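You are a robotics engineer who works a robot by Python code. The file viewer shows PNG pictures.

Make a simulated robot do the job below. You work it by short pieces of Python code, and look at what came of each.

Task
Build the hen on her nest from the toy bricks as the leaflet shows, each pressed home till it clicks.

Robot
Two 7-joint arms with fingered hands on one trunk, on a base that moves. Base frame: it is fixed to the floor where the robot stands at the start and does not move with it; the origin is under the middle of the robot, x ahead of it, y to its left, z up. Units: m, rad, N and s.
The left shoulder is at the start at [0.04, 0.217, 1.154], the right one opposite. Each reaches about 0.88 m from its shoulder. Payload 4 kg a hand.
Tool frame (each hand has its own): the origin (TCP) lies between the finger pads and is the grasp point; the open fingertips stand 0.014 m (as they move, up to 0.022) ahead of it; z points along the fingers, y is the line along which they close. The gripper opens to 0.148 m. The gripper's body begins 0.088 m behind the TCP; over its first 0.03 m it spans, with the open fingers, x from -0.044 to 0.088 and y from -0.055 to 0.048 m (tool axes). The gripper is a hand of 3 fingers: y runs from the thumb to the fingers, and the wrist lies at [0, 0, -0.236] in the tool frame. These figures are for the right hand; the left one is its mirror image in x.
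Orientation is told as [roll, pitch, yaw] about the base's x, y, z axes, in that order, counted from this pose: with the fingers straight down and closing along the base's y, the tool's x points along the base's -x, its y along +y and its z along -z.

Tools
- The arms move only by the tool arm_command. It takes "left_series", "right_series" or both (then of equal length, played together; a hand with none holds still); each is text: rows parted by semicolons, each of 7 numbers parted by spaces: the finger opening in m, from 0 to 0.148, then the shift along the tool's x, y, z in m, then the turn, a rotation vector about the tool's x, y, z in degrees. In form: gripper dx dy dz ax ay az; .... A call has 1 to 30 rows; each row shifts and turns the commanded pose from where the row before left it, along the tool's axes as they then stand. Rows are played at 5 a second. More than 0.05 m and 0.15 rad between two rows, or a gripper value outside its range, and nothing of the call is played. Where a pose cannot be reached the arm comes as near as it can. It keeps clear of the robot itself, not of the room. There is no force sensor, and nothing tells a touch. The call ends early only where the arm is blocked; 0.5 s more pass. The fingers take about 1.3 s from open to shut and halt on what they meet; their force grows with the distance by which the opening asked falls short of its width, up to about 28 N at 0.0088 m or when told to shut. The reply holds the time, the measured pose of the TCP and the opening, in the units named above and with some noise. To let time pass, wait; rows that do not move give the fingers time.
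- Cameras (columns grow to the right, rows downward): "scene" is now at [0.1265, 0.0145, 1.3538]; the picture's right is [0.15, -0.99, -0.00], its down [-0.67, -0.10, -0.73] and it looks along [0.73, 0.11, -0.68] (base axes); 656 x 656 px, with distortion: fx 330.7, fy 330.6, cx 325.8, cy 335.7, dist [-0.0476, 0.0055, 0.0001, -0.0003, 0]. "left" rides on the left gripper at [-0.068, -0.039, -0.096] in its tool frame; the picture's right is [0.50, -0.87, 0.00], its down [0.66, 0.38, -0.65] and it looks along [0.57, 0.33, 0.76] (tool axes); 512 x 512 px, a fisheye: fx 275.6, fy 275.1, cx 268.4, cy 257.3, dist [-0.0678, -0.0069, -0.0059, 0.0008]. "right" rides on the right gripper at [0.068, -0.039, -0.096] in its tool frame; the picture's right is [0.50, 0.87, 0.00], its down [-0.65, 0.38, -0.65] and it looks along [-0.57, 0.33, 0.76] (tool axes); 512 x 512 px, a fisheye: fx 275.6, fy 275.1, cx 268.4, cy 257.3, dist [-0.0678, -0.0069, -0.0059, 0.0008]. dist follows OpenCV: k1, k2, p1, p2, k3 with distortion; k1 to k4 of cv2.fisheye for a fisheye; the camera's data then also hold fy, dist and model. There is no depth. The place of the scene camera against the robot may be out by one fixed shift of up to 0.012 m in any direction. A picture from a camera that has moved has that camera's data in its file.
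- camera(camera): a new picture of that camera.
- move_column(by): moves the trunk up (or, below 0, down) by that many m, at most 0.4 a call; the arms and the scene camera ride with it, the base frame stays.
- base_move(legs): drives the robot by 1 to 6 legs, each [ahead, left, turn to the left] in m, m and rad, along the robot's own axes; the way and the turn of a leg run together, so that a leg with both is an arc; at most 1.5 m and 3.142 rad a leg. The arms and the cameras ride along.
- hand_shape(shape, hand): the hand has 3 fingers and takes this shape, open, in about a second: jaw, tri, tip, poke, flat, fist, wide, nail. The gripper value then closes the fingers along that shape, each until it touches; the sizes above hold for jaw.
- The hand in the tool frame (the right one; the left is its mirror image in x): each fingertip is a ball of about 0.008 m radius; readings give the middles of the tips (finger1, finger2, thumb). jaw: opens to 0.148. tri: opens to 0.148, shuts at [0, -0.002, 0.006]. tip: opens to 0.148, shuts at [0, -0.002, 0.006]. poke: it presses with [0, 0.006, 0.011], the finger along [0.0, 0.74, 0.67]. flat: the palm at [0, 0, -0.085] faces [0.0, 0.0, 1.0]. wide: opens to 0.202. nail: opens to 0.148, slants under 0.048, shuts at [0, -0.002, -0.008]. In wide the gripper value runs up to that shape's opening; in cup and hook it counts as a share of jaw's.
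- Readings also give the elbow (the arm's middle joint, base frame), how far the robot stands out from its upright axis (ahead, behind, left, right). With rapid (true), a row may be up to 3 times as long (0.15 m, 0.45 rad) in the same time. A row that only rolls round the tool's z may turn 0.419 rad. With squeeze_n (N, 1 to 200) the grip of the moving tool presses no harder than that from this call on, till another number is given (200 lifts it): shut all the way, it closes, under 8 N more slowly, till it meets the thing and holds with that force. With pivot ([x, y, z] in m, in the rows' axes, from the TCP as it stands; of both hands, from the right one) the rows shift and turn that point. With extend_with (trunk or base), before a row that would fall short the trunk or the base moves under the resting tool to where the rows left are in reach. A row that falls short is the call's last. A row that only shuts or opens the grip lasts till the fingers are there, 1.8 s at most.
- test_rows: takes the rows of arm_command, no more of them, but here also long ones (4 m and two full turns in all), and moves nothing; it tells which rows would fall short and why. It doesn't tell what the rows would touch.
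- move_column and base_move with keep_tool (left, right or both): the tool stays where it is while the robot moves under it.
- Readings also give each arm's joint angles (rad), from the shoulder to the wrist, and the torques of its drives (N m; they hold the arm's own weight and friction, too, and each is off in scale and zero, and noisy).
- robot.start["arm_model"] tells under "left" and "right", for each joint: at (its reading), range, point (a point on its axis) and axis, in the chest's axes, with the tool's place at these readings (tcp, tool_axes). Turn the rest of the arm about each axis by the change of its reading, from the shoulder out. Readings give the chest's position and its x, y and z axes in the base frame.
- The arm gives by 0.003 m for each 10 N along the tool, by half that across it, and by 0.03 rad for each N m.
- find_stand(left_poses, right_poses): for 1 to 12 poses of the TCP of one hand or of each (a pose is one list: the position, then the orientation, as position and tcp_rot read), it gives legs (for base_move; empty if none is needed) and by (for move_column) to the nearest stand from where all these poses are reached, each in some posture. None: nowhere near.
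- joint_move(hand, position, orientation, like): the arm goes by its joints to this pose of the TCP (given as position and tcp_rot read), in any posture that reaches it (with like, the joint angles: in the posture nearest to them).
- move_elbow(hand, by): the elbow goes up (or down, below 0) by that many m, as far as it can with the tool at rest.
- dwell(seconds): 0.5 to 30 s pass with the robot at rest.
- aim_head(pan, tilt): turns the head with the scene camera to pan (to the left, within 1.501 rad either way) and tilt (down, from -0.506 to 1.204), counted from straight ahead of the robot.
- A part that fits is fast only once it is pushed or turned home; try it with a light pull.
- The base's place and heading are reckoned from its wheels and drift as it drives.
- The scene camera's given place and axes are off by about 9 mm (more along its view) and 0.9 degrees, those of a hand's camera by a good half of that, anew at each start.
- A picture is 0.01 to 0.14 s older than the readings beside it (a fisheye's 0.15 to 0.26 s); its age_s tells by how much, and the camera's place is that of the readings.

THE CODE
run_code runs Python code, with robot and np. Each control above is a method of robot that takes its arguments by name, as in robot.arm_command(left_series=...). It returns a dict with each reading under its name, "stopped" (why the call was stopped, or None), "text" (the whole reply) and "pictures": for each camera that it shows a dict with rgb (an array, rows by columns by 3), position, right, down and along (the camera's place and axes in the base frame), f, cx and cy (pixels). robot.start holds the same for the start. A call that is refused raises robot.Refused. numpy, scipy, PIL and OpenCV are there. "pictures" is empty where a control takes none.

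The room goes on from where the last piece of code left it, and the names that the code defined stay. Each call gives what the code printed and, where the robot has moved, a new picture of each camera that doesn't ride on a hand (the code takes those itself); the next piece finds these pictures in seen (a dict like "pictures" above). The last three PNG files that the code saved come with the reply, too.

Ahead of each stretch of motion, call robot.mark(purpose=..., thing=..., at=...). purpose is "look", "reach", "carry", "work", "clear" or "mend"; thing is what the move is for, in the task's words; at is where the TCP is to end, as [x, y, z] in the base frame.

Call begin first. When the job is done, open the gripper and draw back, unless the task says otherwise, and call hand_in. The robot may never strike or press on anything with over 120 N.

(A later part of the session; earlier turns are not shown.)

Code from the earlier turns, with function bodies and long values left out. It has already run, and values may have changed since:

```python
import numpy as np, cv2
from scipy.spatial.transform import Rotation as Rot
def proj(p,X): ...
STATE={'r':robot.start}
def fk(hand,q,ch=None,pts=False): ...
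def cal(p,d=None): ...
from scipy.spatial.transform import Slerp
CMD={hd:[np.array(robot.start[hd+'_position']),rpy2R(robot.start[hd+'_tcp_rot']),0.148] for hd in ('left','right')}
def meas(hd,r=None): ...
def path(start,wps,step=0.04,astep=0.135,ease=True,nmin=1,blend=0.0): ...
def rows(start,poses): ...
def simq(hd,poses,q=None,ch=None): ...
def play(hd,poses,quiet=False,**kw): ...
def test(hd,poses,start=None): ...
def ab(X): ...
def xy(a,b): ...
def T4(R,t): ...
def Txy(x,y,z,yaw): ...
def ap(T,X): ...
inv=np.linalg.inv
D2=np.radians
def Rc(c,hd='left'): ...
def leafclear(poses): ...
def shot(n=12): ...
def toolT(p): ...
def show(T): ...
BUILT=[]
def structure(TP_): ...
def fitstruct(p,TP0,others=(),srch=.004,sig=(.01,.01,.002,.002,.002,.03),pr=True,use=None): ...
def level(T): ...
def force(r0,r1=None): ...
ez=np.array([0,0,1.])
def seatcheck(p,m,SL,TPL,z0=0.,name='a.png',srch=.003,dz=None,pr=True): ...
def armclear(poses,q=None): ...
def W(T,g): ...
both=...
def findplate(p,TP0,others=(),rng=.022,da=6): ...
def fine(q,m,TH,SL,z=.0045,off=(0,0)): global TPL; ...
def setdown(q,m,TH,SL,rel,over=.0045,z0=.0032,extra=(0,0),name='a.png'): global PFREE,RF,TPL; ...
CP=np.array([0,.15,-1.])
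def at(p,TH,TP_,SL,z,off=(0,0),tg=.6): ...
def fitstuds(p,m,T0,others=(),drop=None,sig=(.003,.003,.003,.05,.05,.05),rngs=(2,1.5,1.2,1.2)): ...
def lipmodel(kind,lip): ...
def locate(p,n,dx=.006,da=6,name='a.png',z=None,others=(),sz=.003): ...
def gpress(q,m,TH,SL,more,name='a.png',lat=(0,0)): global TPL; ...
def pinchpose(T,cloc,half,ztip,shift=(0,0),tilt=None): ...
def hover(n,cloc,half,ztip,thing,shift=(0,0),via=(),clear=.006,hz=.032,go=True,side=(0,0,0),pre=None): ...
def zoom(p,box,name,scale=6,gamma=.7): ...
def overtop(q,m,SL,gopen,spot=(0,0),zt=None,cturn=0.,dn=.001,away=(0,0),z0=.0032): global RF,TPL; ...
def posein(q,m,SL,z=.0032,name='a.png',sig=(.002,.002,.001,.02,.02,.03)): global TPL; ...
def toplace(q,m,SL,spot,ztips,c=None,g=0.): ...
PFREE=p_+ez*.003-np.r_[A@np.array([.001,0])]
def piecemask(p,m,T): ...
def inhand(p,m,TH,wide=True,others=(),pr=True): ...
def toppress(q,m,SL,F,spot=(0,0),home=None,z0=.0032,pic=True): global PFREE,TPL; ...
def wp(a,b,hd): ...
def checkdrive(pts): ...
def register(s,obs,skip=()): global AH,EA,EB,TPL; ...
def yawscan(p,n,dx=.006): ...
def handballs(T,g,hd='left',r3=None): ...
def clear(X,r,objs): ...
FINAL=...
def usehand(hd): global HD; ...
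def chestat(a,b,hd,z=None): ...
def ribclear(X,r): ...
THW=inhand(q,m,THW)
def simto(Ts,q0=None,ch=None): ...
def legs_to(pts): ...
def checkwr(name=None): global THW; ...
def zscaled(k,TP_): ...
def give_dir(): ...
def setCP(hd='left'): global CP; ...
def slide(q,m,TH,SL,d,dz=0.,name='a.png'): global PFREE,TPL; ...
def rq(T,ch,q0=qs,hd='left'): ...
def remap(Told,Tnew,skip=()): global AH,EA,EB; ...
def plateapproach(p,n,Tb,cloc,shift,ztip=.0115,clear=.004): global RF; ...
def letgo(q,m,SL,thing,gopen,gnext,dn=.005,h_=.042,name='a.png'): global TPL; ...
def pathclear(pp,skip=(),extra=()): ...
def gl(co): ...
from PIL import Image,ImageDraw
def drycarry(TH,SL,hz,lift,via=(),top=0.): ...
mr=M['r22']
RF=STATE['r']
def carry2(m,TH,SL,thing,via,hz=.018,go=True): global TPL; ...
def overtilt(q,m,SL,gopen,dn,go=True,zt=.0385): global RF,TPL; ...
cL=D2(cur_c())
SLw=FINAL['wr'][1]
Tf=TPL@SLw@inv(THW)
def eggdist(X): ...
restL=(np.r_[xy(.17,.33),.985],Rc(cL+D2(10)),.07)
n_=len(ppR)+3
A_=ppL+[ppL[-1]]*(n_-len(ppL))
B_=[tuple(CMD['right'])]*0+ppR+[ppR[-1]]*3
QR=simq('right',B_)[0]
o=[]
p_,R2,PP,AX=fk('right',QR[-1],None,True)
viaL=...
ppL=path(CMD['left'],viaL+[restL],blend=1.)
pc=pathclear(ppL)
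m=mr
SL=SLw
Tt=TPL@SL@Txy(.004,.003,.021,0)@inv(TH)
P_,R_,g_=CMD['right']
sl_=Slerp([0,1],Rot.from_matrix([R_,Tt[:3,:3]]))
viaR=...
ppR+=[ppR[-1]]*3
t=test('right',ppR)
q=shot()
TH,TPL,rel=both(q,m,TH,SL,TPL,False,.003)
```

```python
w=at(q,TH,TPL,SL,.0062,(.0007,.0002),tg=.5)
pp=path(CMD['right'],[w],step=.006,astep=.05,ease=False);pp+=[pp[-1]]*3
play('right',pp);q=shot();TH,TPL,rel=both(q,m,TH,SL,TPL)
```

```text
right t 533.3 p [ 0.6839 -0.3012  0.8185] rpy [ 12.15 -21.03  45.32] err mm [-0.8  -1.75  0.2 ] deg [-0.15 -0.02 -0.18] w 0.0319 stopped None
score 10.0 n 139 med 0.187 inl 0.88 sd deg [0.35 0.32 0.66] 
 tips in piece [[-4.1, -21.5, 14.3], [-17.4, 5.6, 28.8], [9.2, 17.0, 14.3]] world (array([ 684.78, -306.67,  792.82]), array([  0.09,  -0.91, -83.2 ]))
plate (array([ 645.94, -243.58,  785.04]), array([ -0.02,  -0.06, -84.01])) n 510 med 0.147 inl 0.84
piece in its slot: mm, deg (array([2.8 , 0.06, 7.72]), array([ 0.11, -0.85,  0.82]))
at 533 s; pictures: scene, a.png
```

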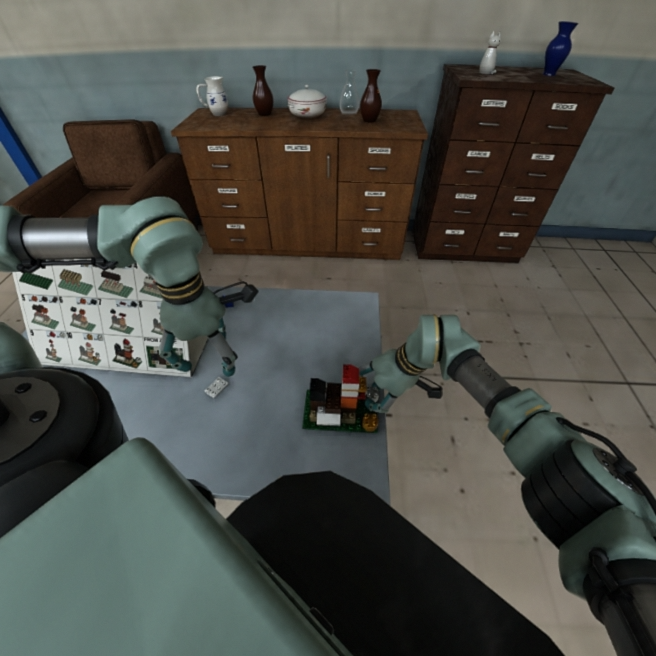

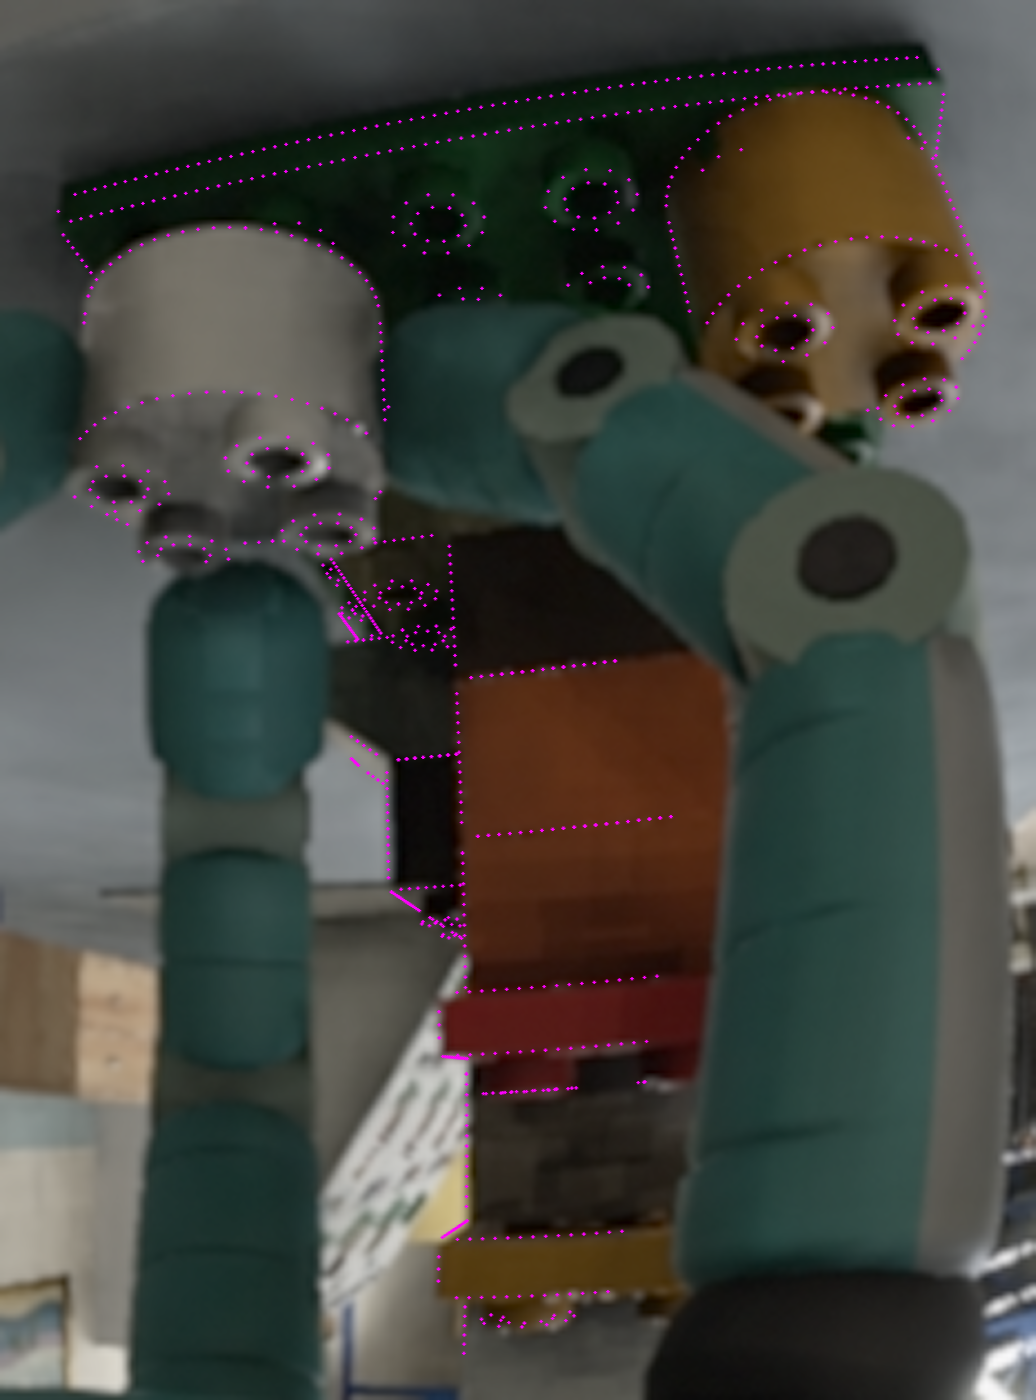

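```python
q,TH,rel=fine(q,m,TH,SL,z=.0062,off=(.0002,0))
```

```text
right t 534.2 p [ 0.6822 -0.2982  0.8161] rpy [ 12.95 -21.43  44.58] err mm [-2.29 -1.09 -0.67] deg [0.12 0.11 0.18] w 0.0314 stopped None
score 8.9 n 140 med 0.157 inl 0.89 sd deg [0.34 0.37 0.6 ] 
 tips in piece [[-4.6, -21.4, 14.5], [-17.4, 6.4, 28.8], [9.4, 17.2, 14.0]] world (array([ 684.23, -303.32,  790.54]), array([  0.76,  -0.17, -82.91]))
plate (array([ 646.2 , -242.81,  784.35]), array([ -0.05,  -0.03, -84.16])) n 508 med 0.151 inl 0.87
piece in its slot: mm, deg (array([ 0.07, -0.34,  6.18]), array([ 0.81, -0.14,  1.25]))
at 534 s; pictures: scene, a.png
```

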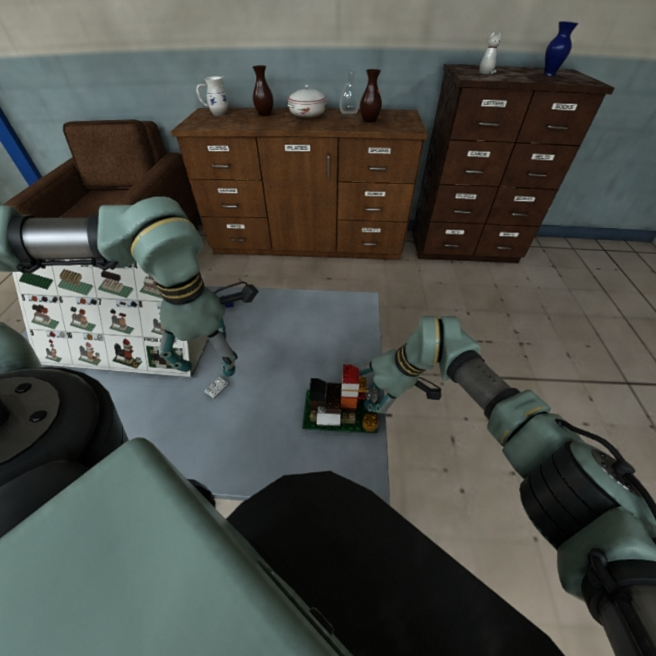

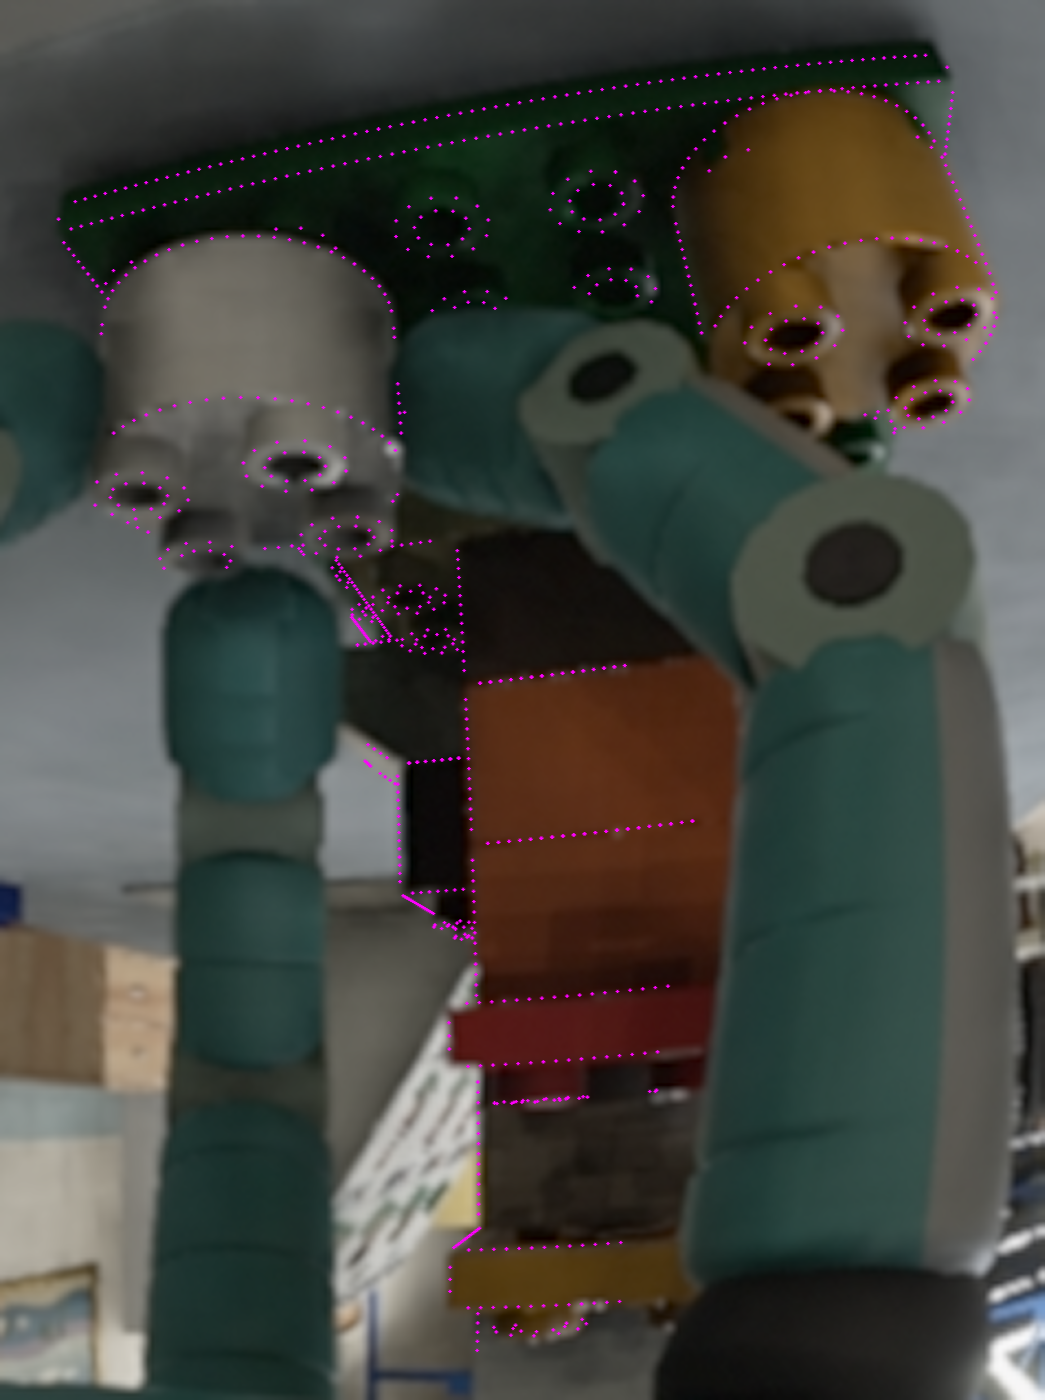

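```python
robot.mark(purpose='work',thing='white egg',at=list(map(float,(TPL@SL@inv(TH))[:3,3])))
setCP('right');CPR=CP.copy();CP=np.array([CP[0]*.5,CP[1]*.5,-1.])
q,TH,rel=setdown(q,m,TH,SL,rel,over=.0022,extra=(0,0))
```

```text
CP [-0.   -0.17 -1.  ]
right t 535.1 p [ 0.6859 -0.2999  0.8133] rpy [ 13.01 -21.49  44.58] err mm [ 1.09 -2.71  1.71] deg [0.2  0.11 0.2 ] w 0.0315 stopped None
F [0.3 0.2 4.3] [[0.0201, 0.0125, 0.0065], [-0.0122, 0.0071, 0.0014], [-0.001, -0.0232, 0.0056]]
score 9.3 n 139 med 0.214 inl 0.81 sd deg [0.4  0.35 0.74] 
 tips in piece [[-4.2, -20.8, 13.2], [-16.6, 5.9, 28.5], [9.9, 18.3, 13.9]] world (array([ 683.93, -303.24,  788.6 ]), array([  0.13,  -0.49, -83.17]))
plate (array([ 644.76, -243.3 ,  785.64]), array([ -0.09,  -0.06, -83.82])) n 493 med 0.153 inl 0.89
piece in its slot: mm, deg (array([-0.19,  0.48,  2.94]), array([ 0.22, -0.43,  0.66]))
at 535 s; pictures: scene, a.png
```

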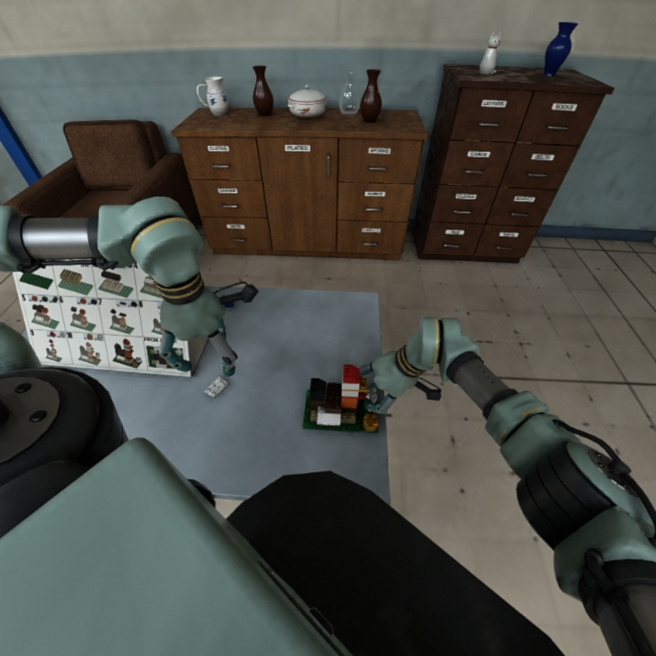

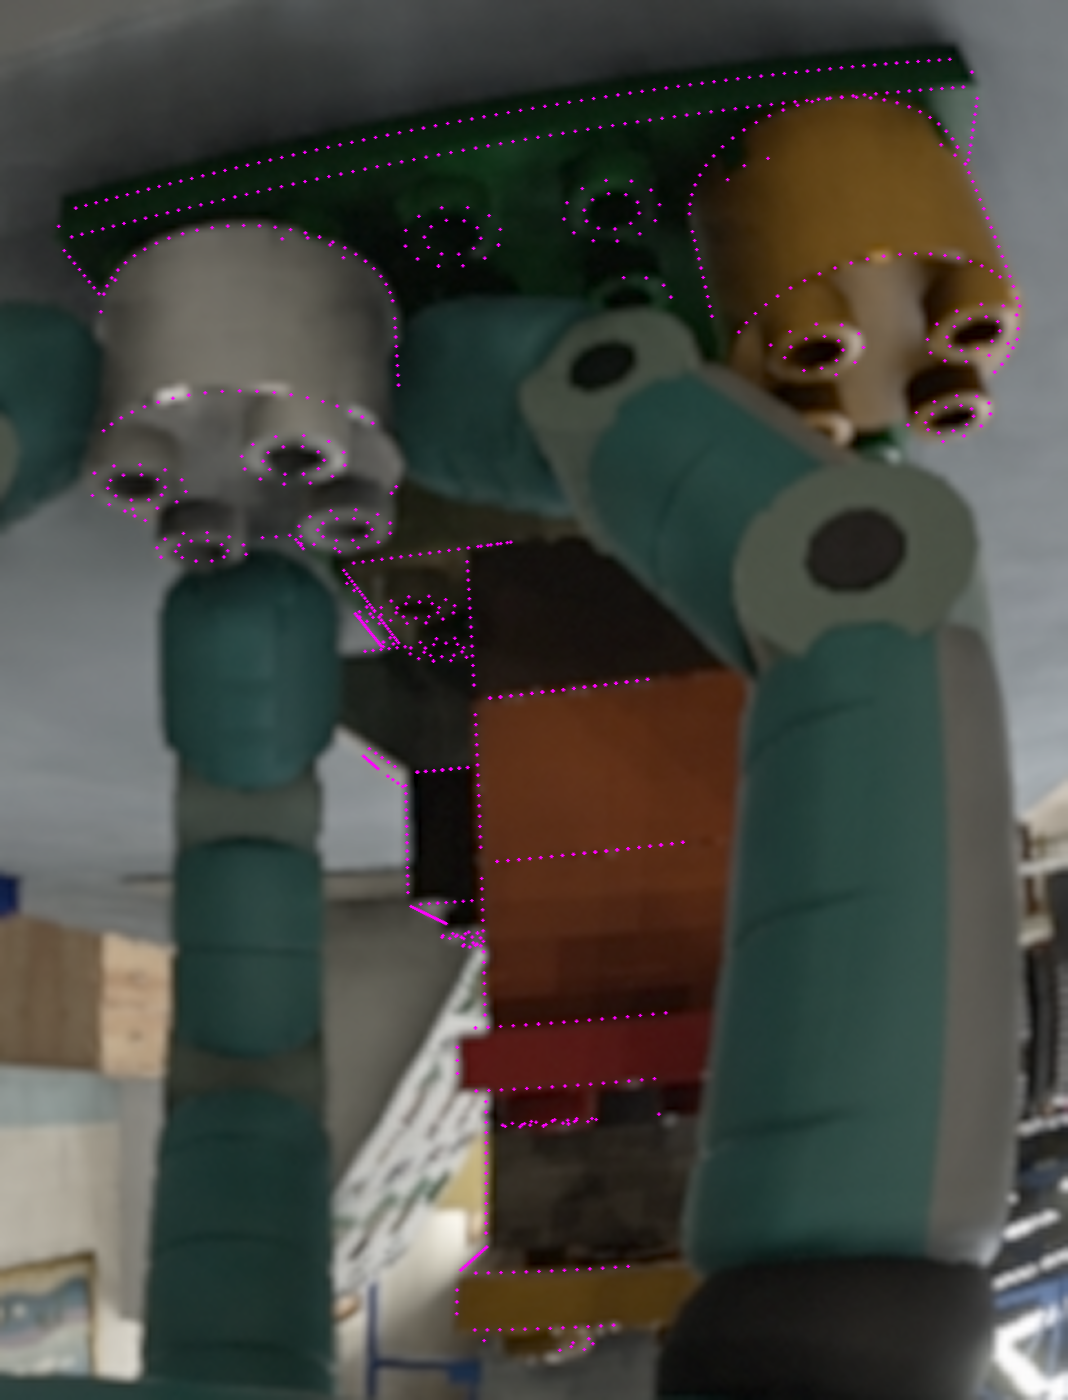

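```python
q,TH,rel=gpress(q,m,TH,SL,.0062,lat=(0,-.0002))
```

```text
right t 536.0 p [ 0.6849 -0.3     0.8109] rpy [ 12.89 -21.49  44.58] err mm [ 0.3  -2.26  5.51] deg [0.12 0.03 0.16] w 0.0324 stopped None
F [-0.3 -2.3 13.1] [[0.0186, 0.0139, 0.0047], [-0.0126, 0.0079, 0.0015], [-0.001, -0.0232, 0.0056]]
score 8.4 n 135 med 0.244 inl 0.88 sd deg [0.35 0.38 0.67] 
 tips in piece [[-4.3, -20.9, 14.2], [-16.8, 5.3, 27.5], [10.2, 18.5, 12.8]] world (array([ 686.26, -302.72,  785.93]), array([ -0.17,  -0.86, -84.19]))
plate (array([ 647.01, -243.54,  783.95]), array([ -0.04,  -0.04, -83.77])) n 456 med 0.179 inl 0.84
piece in its slot: mm, deg (array([-0.91,  0.59,  1.96]), array([-0.13, -0.82, -0.42]))
at 536 s; pictures: scene, a.png
```

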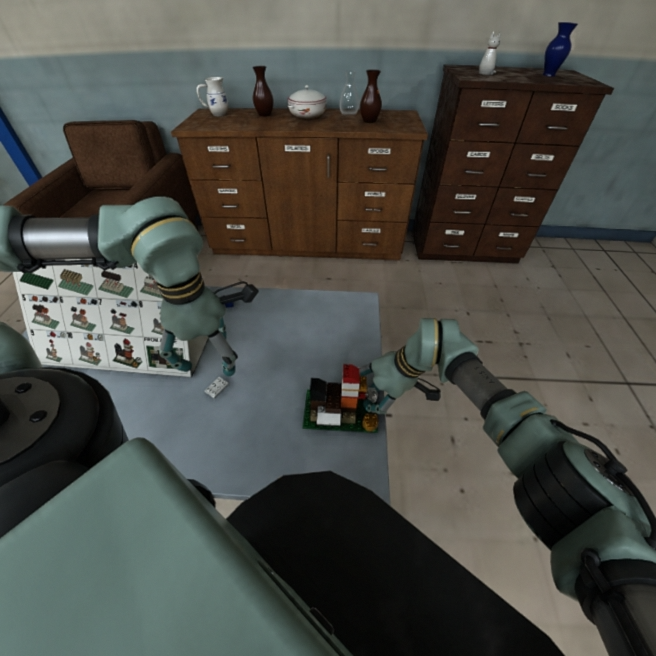

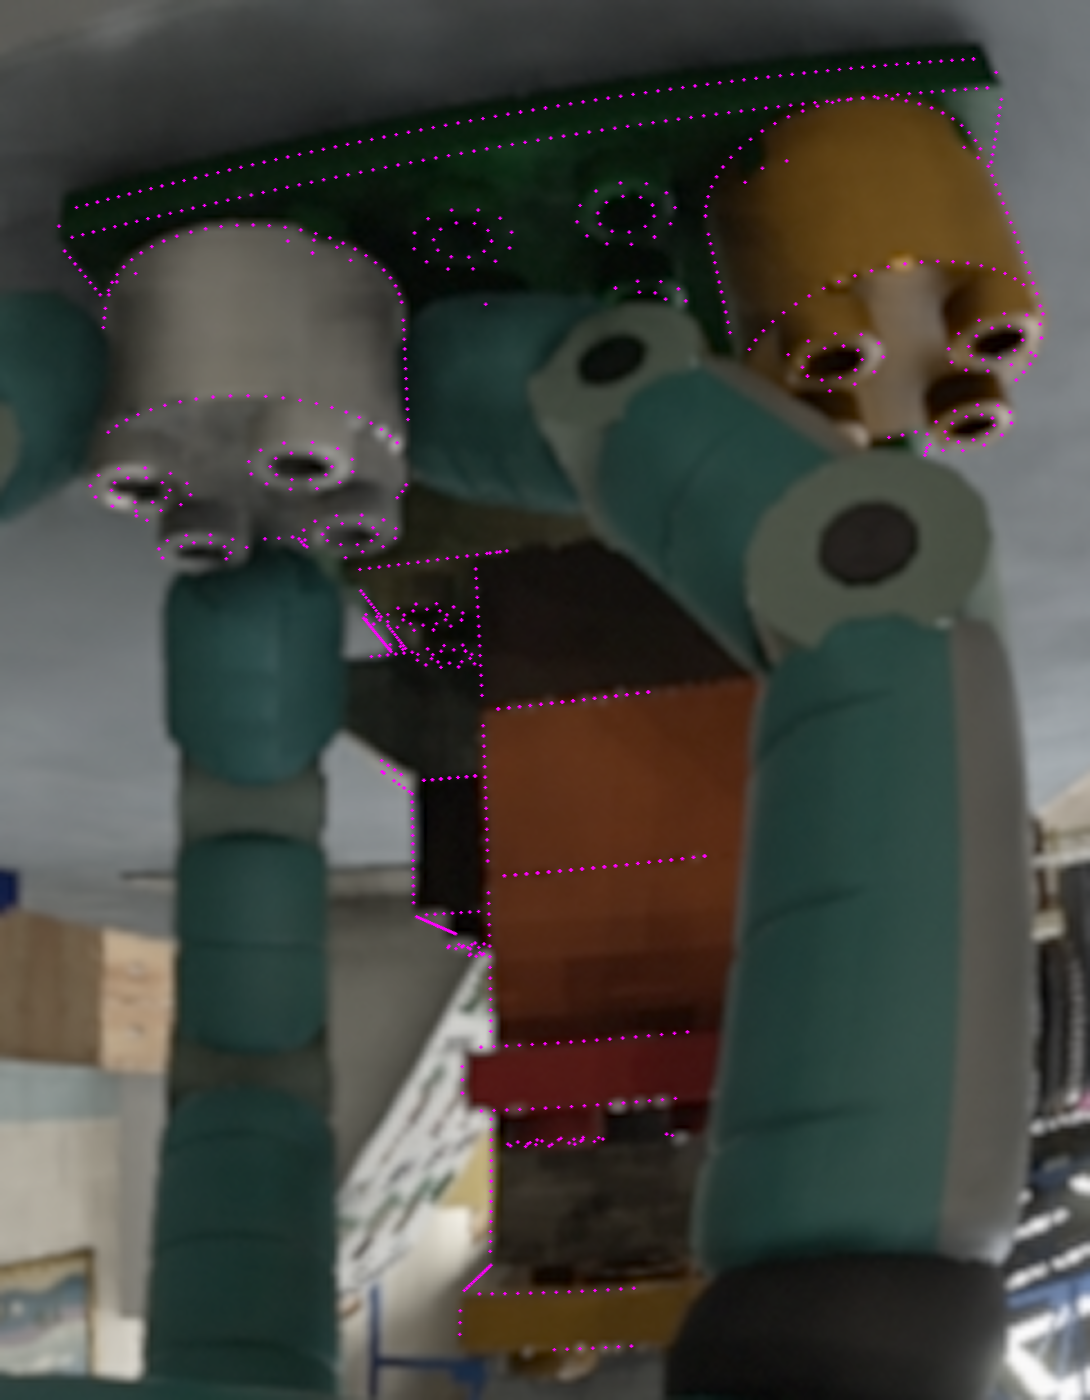

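```python
q=shot(24)
for z_ in (.002,.003,.004):
    r_=posein(q,m,SL,z_,None,sig=(.002,.002,.0001,.02,.02,.03))
r_=posein(q,m,SL,.003,None,sig=(.002,.002,.003,.02,.02,.03))
TP_=fitstruct(q,TPL,[(m,TPL@SL@r_)],.002)
oth=[(m_,TP_@S_) for n_,m_,S_ in BUILT if n_!='yr']+[(m,TPL@SL@r_)];Sy=FINAL['yr'][1]
T_,e=fitstuds(q,m,TP_@Sy,oth,sig=(.002,.002,.003,.02,.02,.03));print('yellow',show(inv(TP_@Sy)@T_),e)
T_,e=fitstuds(q,m,TP_@Sy,oth,sig=(.002,.002,.0001,.02,.02,.03));print('yellow z fixed',show(inv(TP_@Sy)@T_),e)
c_=cal(q);uv=proj(c_,ap(TPL,[[.064,.032,.01],[.064,-.032,.01]]));print(uv)
im=np.clip(255*(q['rgb']/255*1.6)**.5,0,255).astype('uint8');x0,y0=int(uv[:,0].min()-50),int(uv[:,1].min()-55)
Image.fromarray(im).crop((x0,y0,x0+250,y0+150)).resize((1500,900),Image.BICUBIC).save('a.png')
```

```text
piece in its slot (array([-0.92,  0.63,  2.03]), array([-0.59, -0.73, -0.37])) med 0.22 tips [[-5.3, -20.2, 16.4], [-17.8, 6.0, 29.5], [9.5, 19.0, 15.1]]
piece in its slot (array([0.05, 0.36, 2.96]), array([-0.16, -0.02, -0.2 ])) med 0.16 tips [[-5.3, -20.2, 16.4], [-17.8, 6.0, 29.5], [9.5, 19.0, 15.1]]
piece in its slot (array([ 0.74, -0.02,  4.  ]), array([-0.56,  1.7 , -1.68])) med 0.15 tips [[-5.3, -20.2, 16.4], [-17.8, 6.0, 29.5], [9.5, 19.0, 15.1]]
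piece in its slot (array([-0.38,  0.47,  2.52]), array([-0.39, -0.41, -0.37])) med 0.19 tips [[-5.3, -20.2, 16.4], [-17.8, 6.0, 29.5], [9.5, 19.0, 15.1]]
plate (array([ 647.04, -243.24,  783.66]), array([ -0.06,  -0.05, -83.84])) n 455 med 0.147 inl 0.87
yellow (array([0.02, 0.04, 0.05]), array([ 0.76, -0.35, -0.97])) 0.1891582498878972
yellow z fixed (array([-0.03,  0.03,  0.01]), array([ 0.76, -0.38, -1.06])) 0.1752799073069973
[[258.3892 221.3996]
 [396.3265 200.9034]]
at 536 s; pictures: a.png
```

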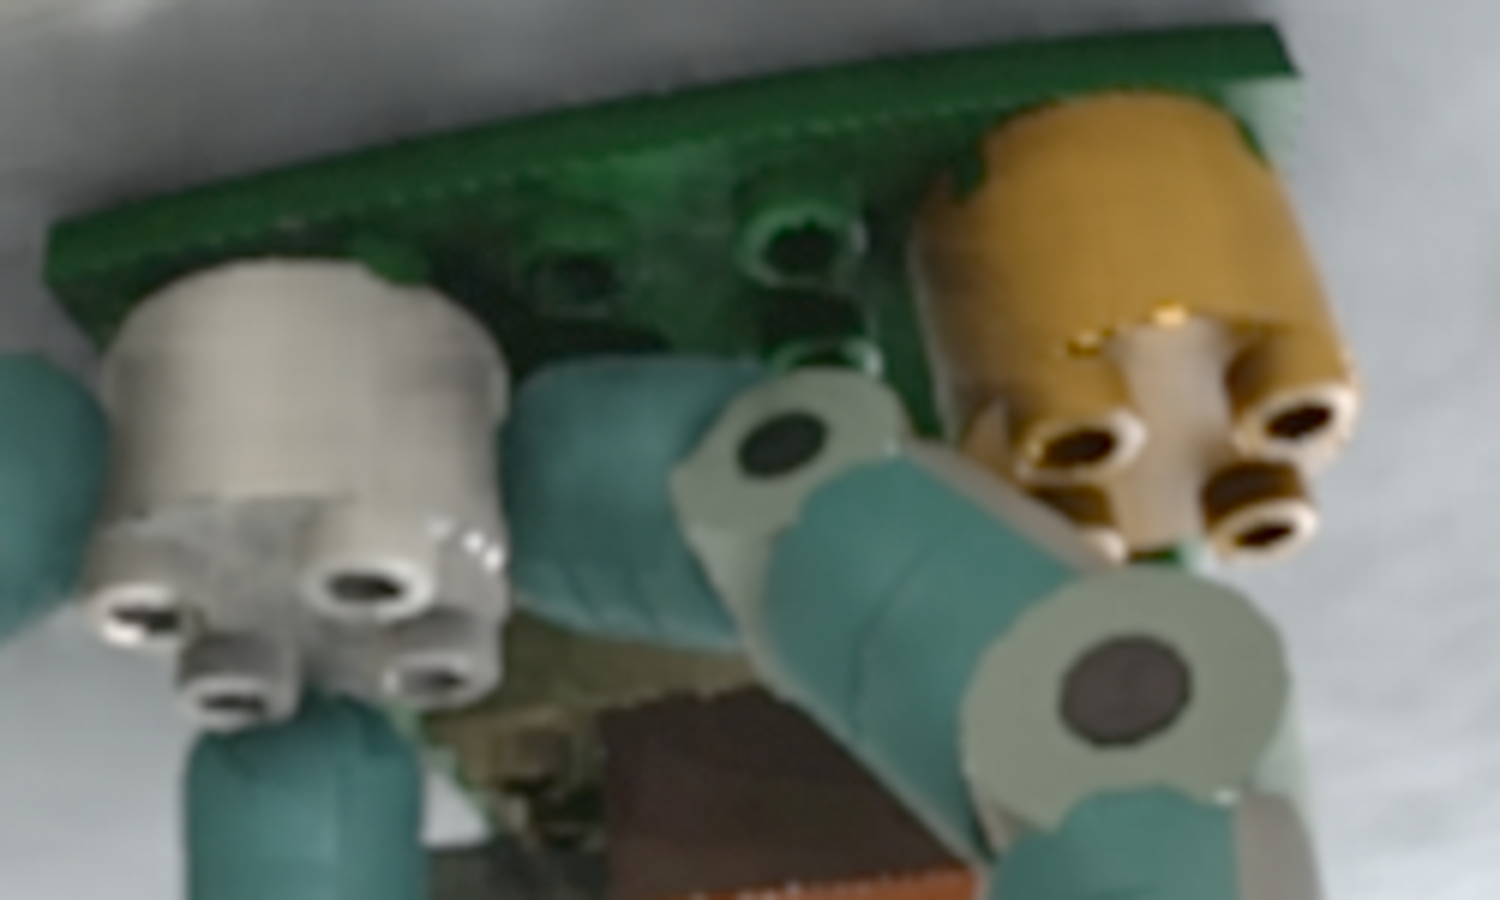

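```python
q,TH,rel=gpress(q,m,TH,SL,.003,lat=(.0008,-.0002))
r_=posein(q,m,SL,.001,None,sig=(.002,.002,.003,.02,.02,.03))
im=np.clip(255*(q['rgb']/255*1.6)**.5,0,255).astype('uint8')
Image.fromarray(im).crop((x0,y0,x0+250,y0+150)).resize((1500,900),Image.BICUBIC).save('a.png')
```

```text
right t 536.7 p [ 0.6843 -0.2998  0.8081] rpy [ 13.01 -21.49  44.58] err mm [-0.19 -0.99  5.71] deg [0.2  0.11 0.2 ] w 0.0326 stopped None
F [-1.3 -3.1 13.4] [[0.0186, 0.0139, 0.0047], [-0.0126, 0.0079, 0.0015], [0.0003, -0.0221, 0.0044]]
score 8.7 n 140 med 0.168 inl 0.86 sd deg [0.38 0.39 0.68] 
 tips in piece [[-4.6, -20.7, 12.8], [-17.2, 5.5, 26.2], [10.5, 16.8, 12.7]] world (array([ 685.05, -303.41,  784.11]), array([ -0.85,   0.07, -83.79]))
plate (array([ 646.16, -244.02,  784.55]), array([ -0.06,  -0.05, -84.09])) n 462 med 0.178 inl 0.88
piece in its slot: mm, deg (array([-0.92,  0.56, -0.47]), array([-0.8 ,  0.12,  0.3 ]))
piece in its slot (array([-0.8 ,  0.56, -0.4 ]), array([-0.51,  0.08,  0.09])) med 0.19 tips [[-5.5, -20.0, 12.6], [-18.1, 6.3, 25.6], [9.5, 17.6, 12.0]]
at 537 s; pictures: scene, a.png
```

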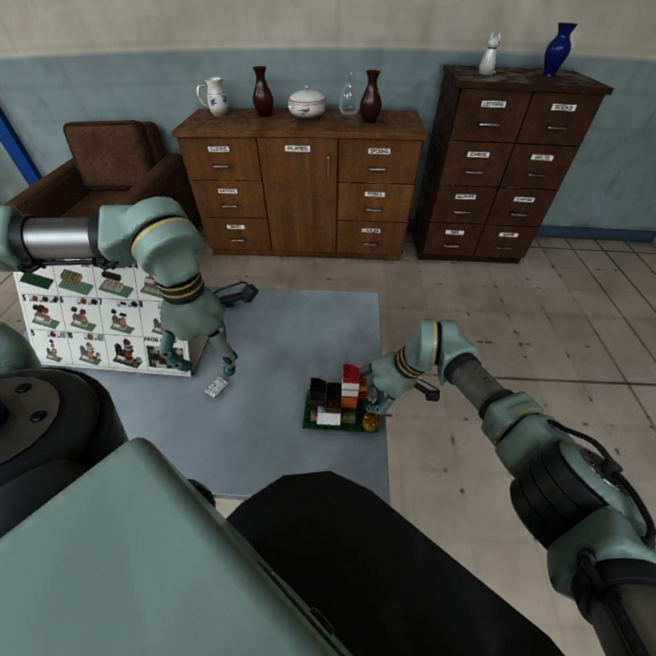

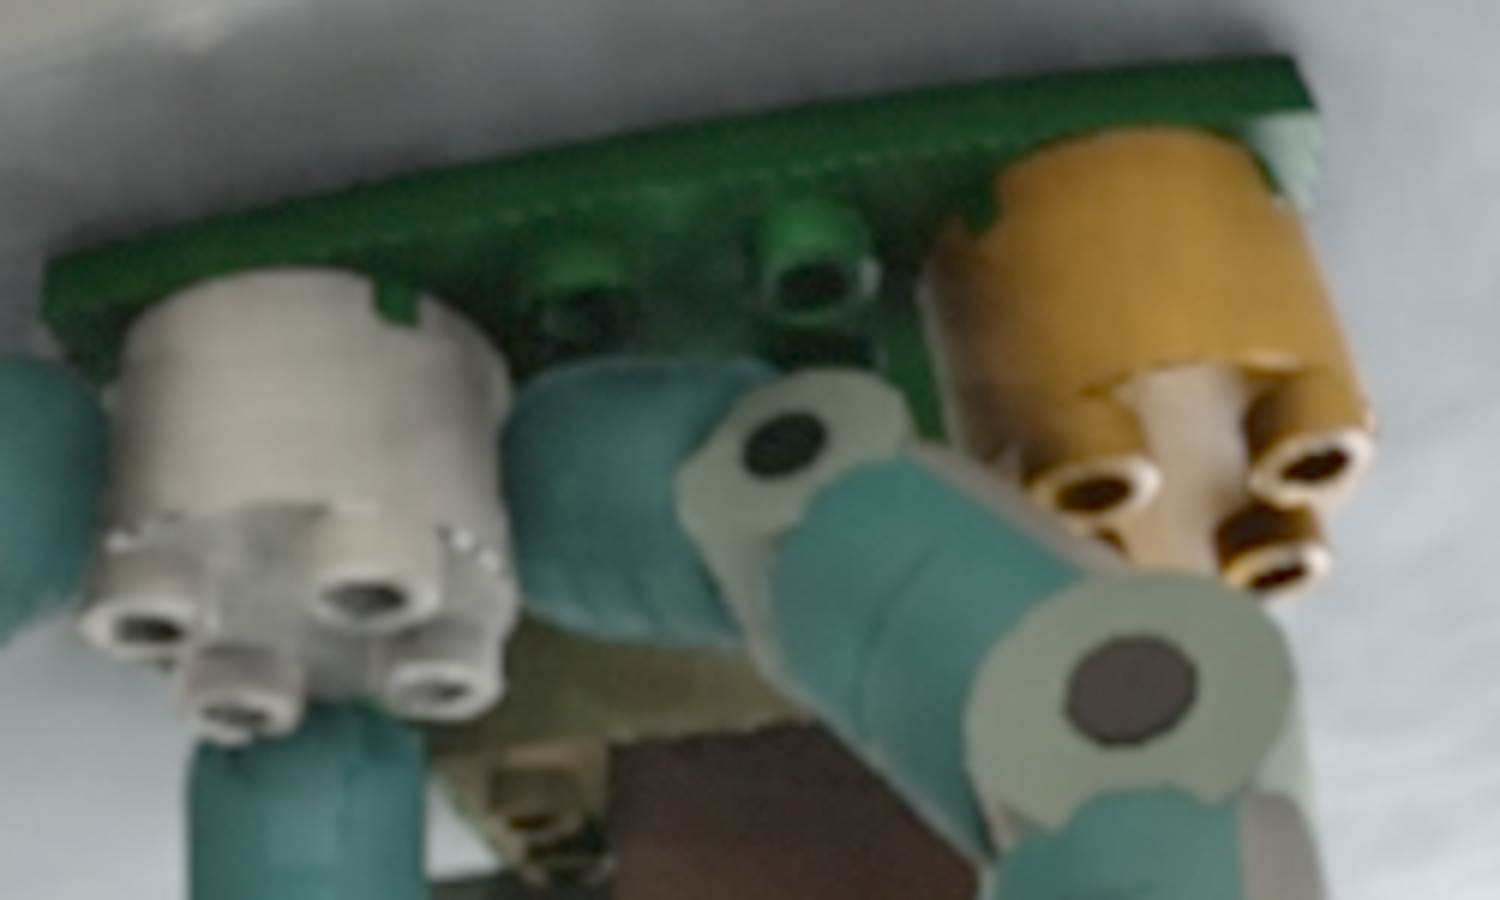

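```python
print(PFREE,CMD['right'][0],meas('right')[0])
dn=PFREE[2]-(CMD['right'][0][2]+.0056);PFREE[:2]=CMD['right'][0][:2]+np.array([0,-.0005]);print(dn)
q=overtilt(q,m,SL,.040,dn,zt=.039)
```

```text
[ 0.6848 -0.297   0.8138] [ 0.6845 -0.2988  0.8024] [ 0.6843 -0.2998  0.8081]
0.005799999999999916
[-0.0018 -0.0046  0.0249] [(np.float64(0.0002), 'yr'), (np.float64(-0.002), 'yr'), (np.float64(-0.004200000000000001), 'yr'), (np.float64(-0.0009), 'yr'), (np.float64(0.0101), 'yr'), (np.float64(0.011), 'yelp'), (np.float64(0.0096), 'yelp'), (np.float64(0.0096), 'yelp')] (np.float64(0.008199999999999999), 'yelp', 21)
right t 540.4 p [ 0.6817 -0.3066  0.8342] rpy [ 12.95 -21.26  44.63] err mm [-1.02 -2.67  1.28] deg [0.   0.23 0.24] w 0.0 stopped None
plate (array([ 645.01, -244.55,  785.86]), array([ -0.06,  -0.03, -84.34])) n 635 med 0.161 inl 0.84
tips in slot [[-1.8, -6.1, 40.4], [-8.1, 1.7, 44.6], [1.2, 3.5, 39.7]]
at 540 s; pictures: scene, a.png
```

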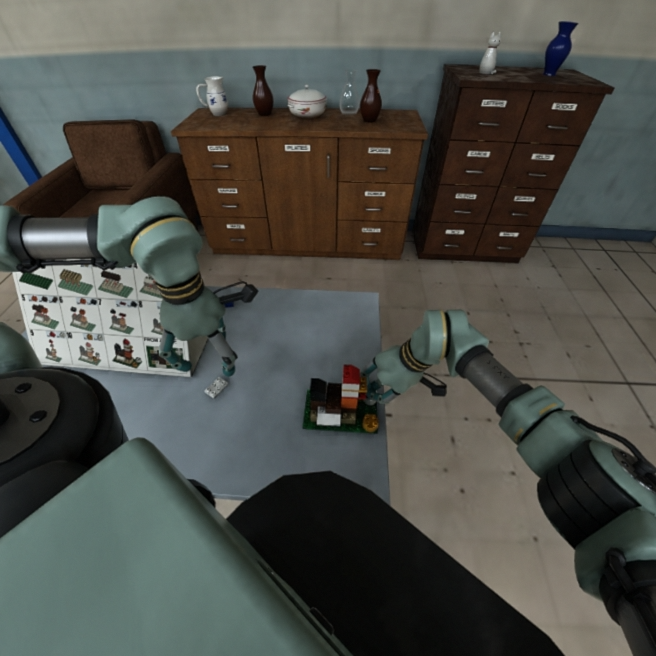

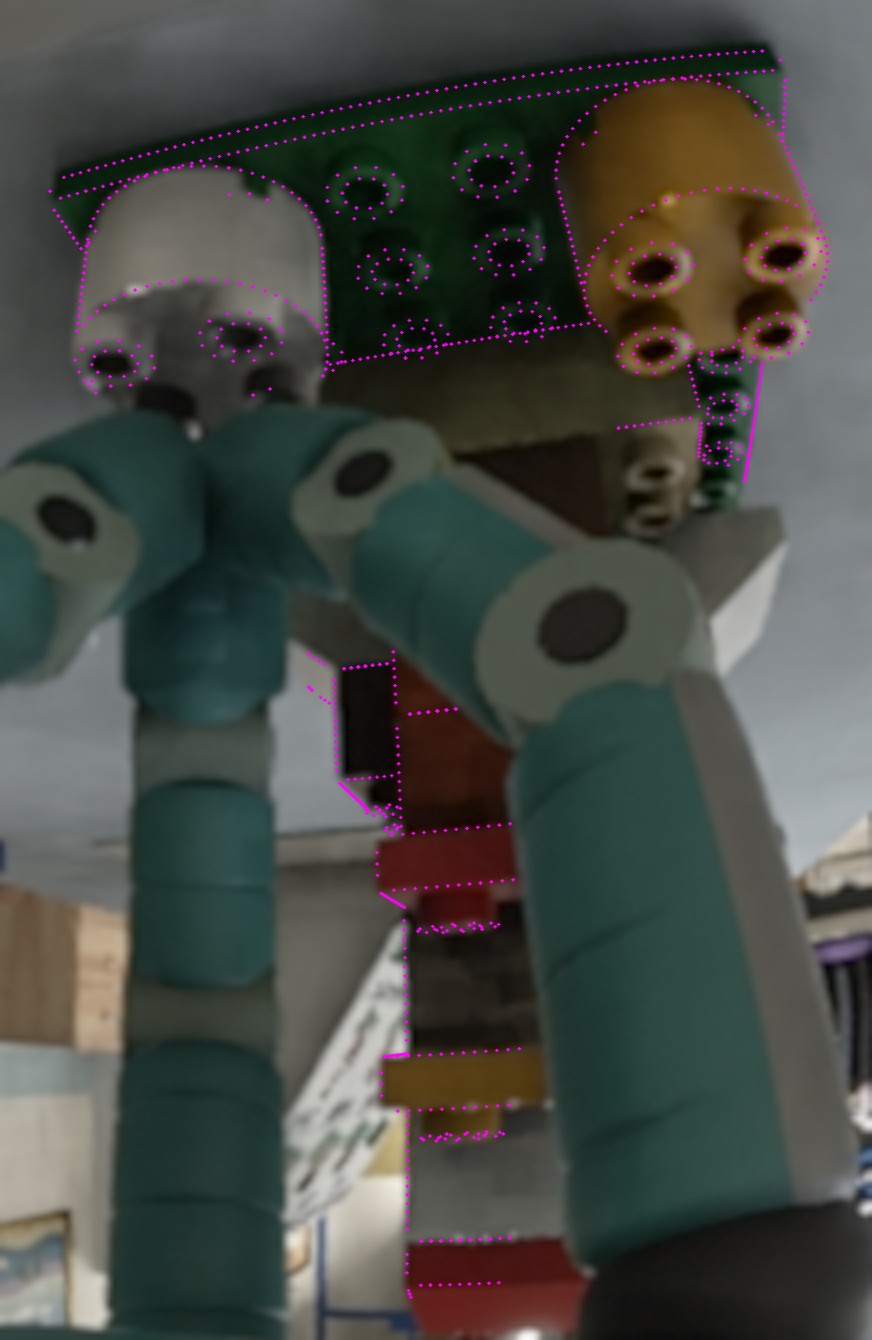

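```python
CP=CPR.copy()
q=toppress(q,m,SL,24,(-.0026,.0008),home=.0332,z0=0.)
```

```text
right t 541.8 p [ 0.6833 -0.3054  0.8238] rpy [ 13.12 -21.72  44.58] err mm [-0.51  0.31  8.6 ] deg [0.44 0.02 0.25] w 0.0 stopped None
plate (array([ 645.7 , -244.66,  786.75]), array([ -0.05,  -0.05, -84.47])) n 630 med 0.157 inl 0.86
F [-2.7 -1.1 15.3] tips in slot [[-1.8, -4.8, 31.1], [-7.5, 3.0, 34.7], [1.1, 5.0, 31.7]]
at 542 s; pictures: scene, a.png
```

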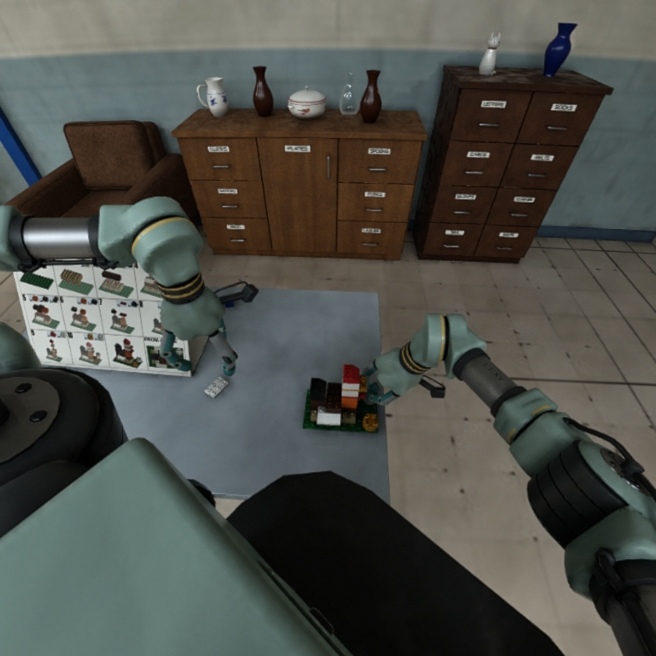

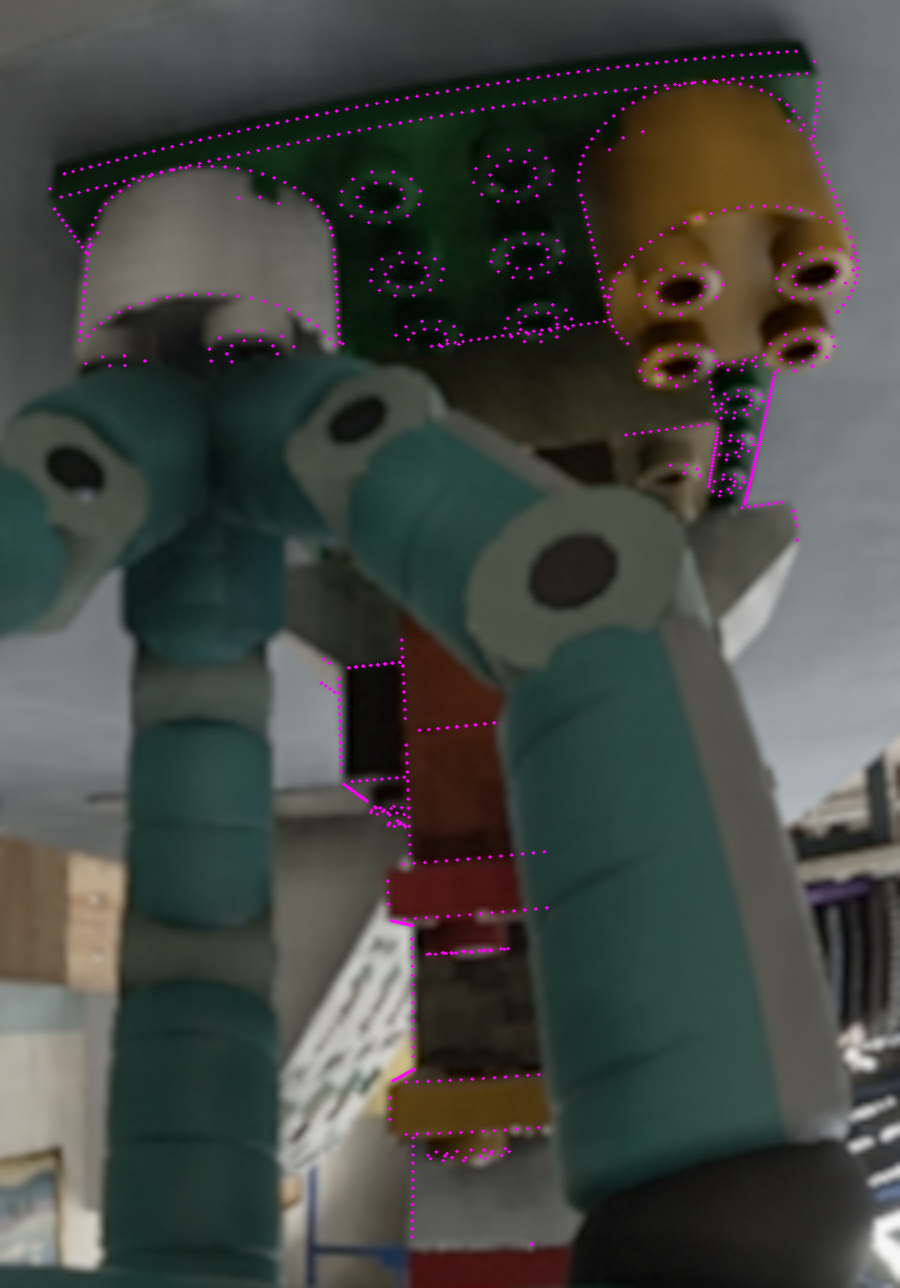

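```python
P_,R_,g_=CMD['right']
play('right',[(P_+CP*.004,R_,g_)]*3);print(force(RF).round(1))
robot.mark(purpose='clear',thing='white egg',at=list(map(float,meas('right')[0]+[0,0,.03])))
aw=TPL[:3,:3]@np.array([.010,.004,0]);P0_=PFREE-ez*.0005
pp=[(P0_-ez*.005+CP*[.005,.005,0],R_,0.),(P0_+ez*.002,R_,0.),(P0_+ez*.012+aw*.4,R_,.01),(P0_+ez*.024+aw,R_,.03),(P0_+ez*.028+aw,R_,.04),(P0_+ez*.028+aw,R_,.04)]
print(pathclear(pp))
play('right',pp);q=shot(16);TP_,rel=seatcheck(q,m,SL,TPL,0.,name='a.png',srch=.004);TPL=level(TP_)
```

```text
right t 542.4 p [ 0.6831 -0.3057  0.8233] rpy [ 13.06 -21.94  44.75] err mm [-0.69  0.69 12.1 ] deg [ 0.56 -0.18  0.4 ] w 0.0 stopped None
[-1.8 -1.2 26.6]
[(7, 'yelp'), (8, 'yelp'), (12, 'yelp'), (18, 'yelp'), (19, 'yelp'), (19, 'yelp')]
right t 544.0 p [ 0.6886 -0.316   0.8532] rpy [ 13.01 -21.26  44.52] err mm [-0.19 -2.31  1.14] deg [0.04 0.27 0.15] w 0.0397 stopped None
plate (array([ 646.24, -244.78,  786.37]), array([ -0.1 ,  -0.06, -84.05])) n 763 med 0.161 inl 0.87
score 9.0 n 163 inl 0.87 in slot: mm, deg (array([-0.16,  0.13, -0.36]), array([-0.33, -0.61,  0.11])) bottom z -0.6..-0.2
at 544 s; pictures: scene, a.png
```

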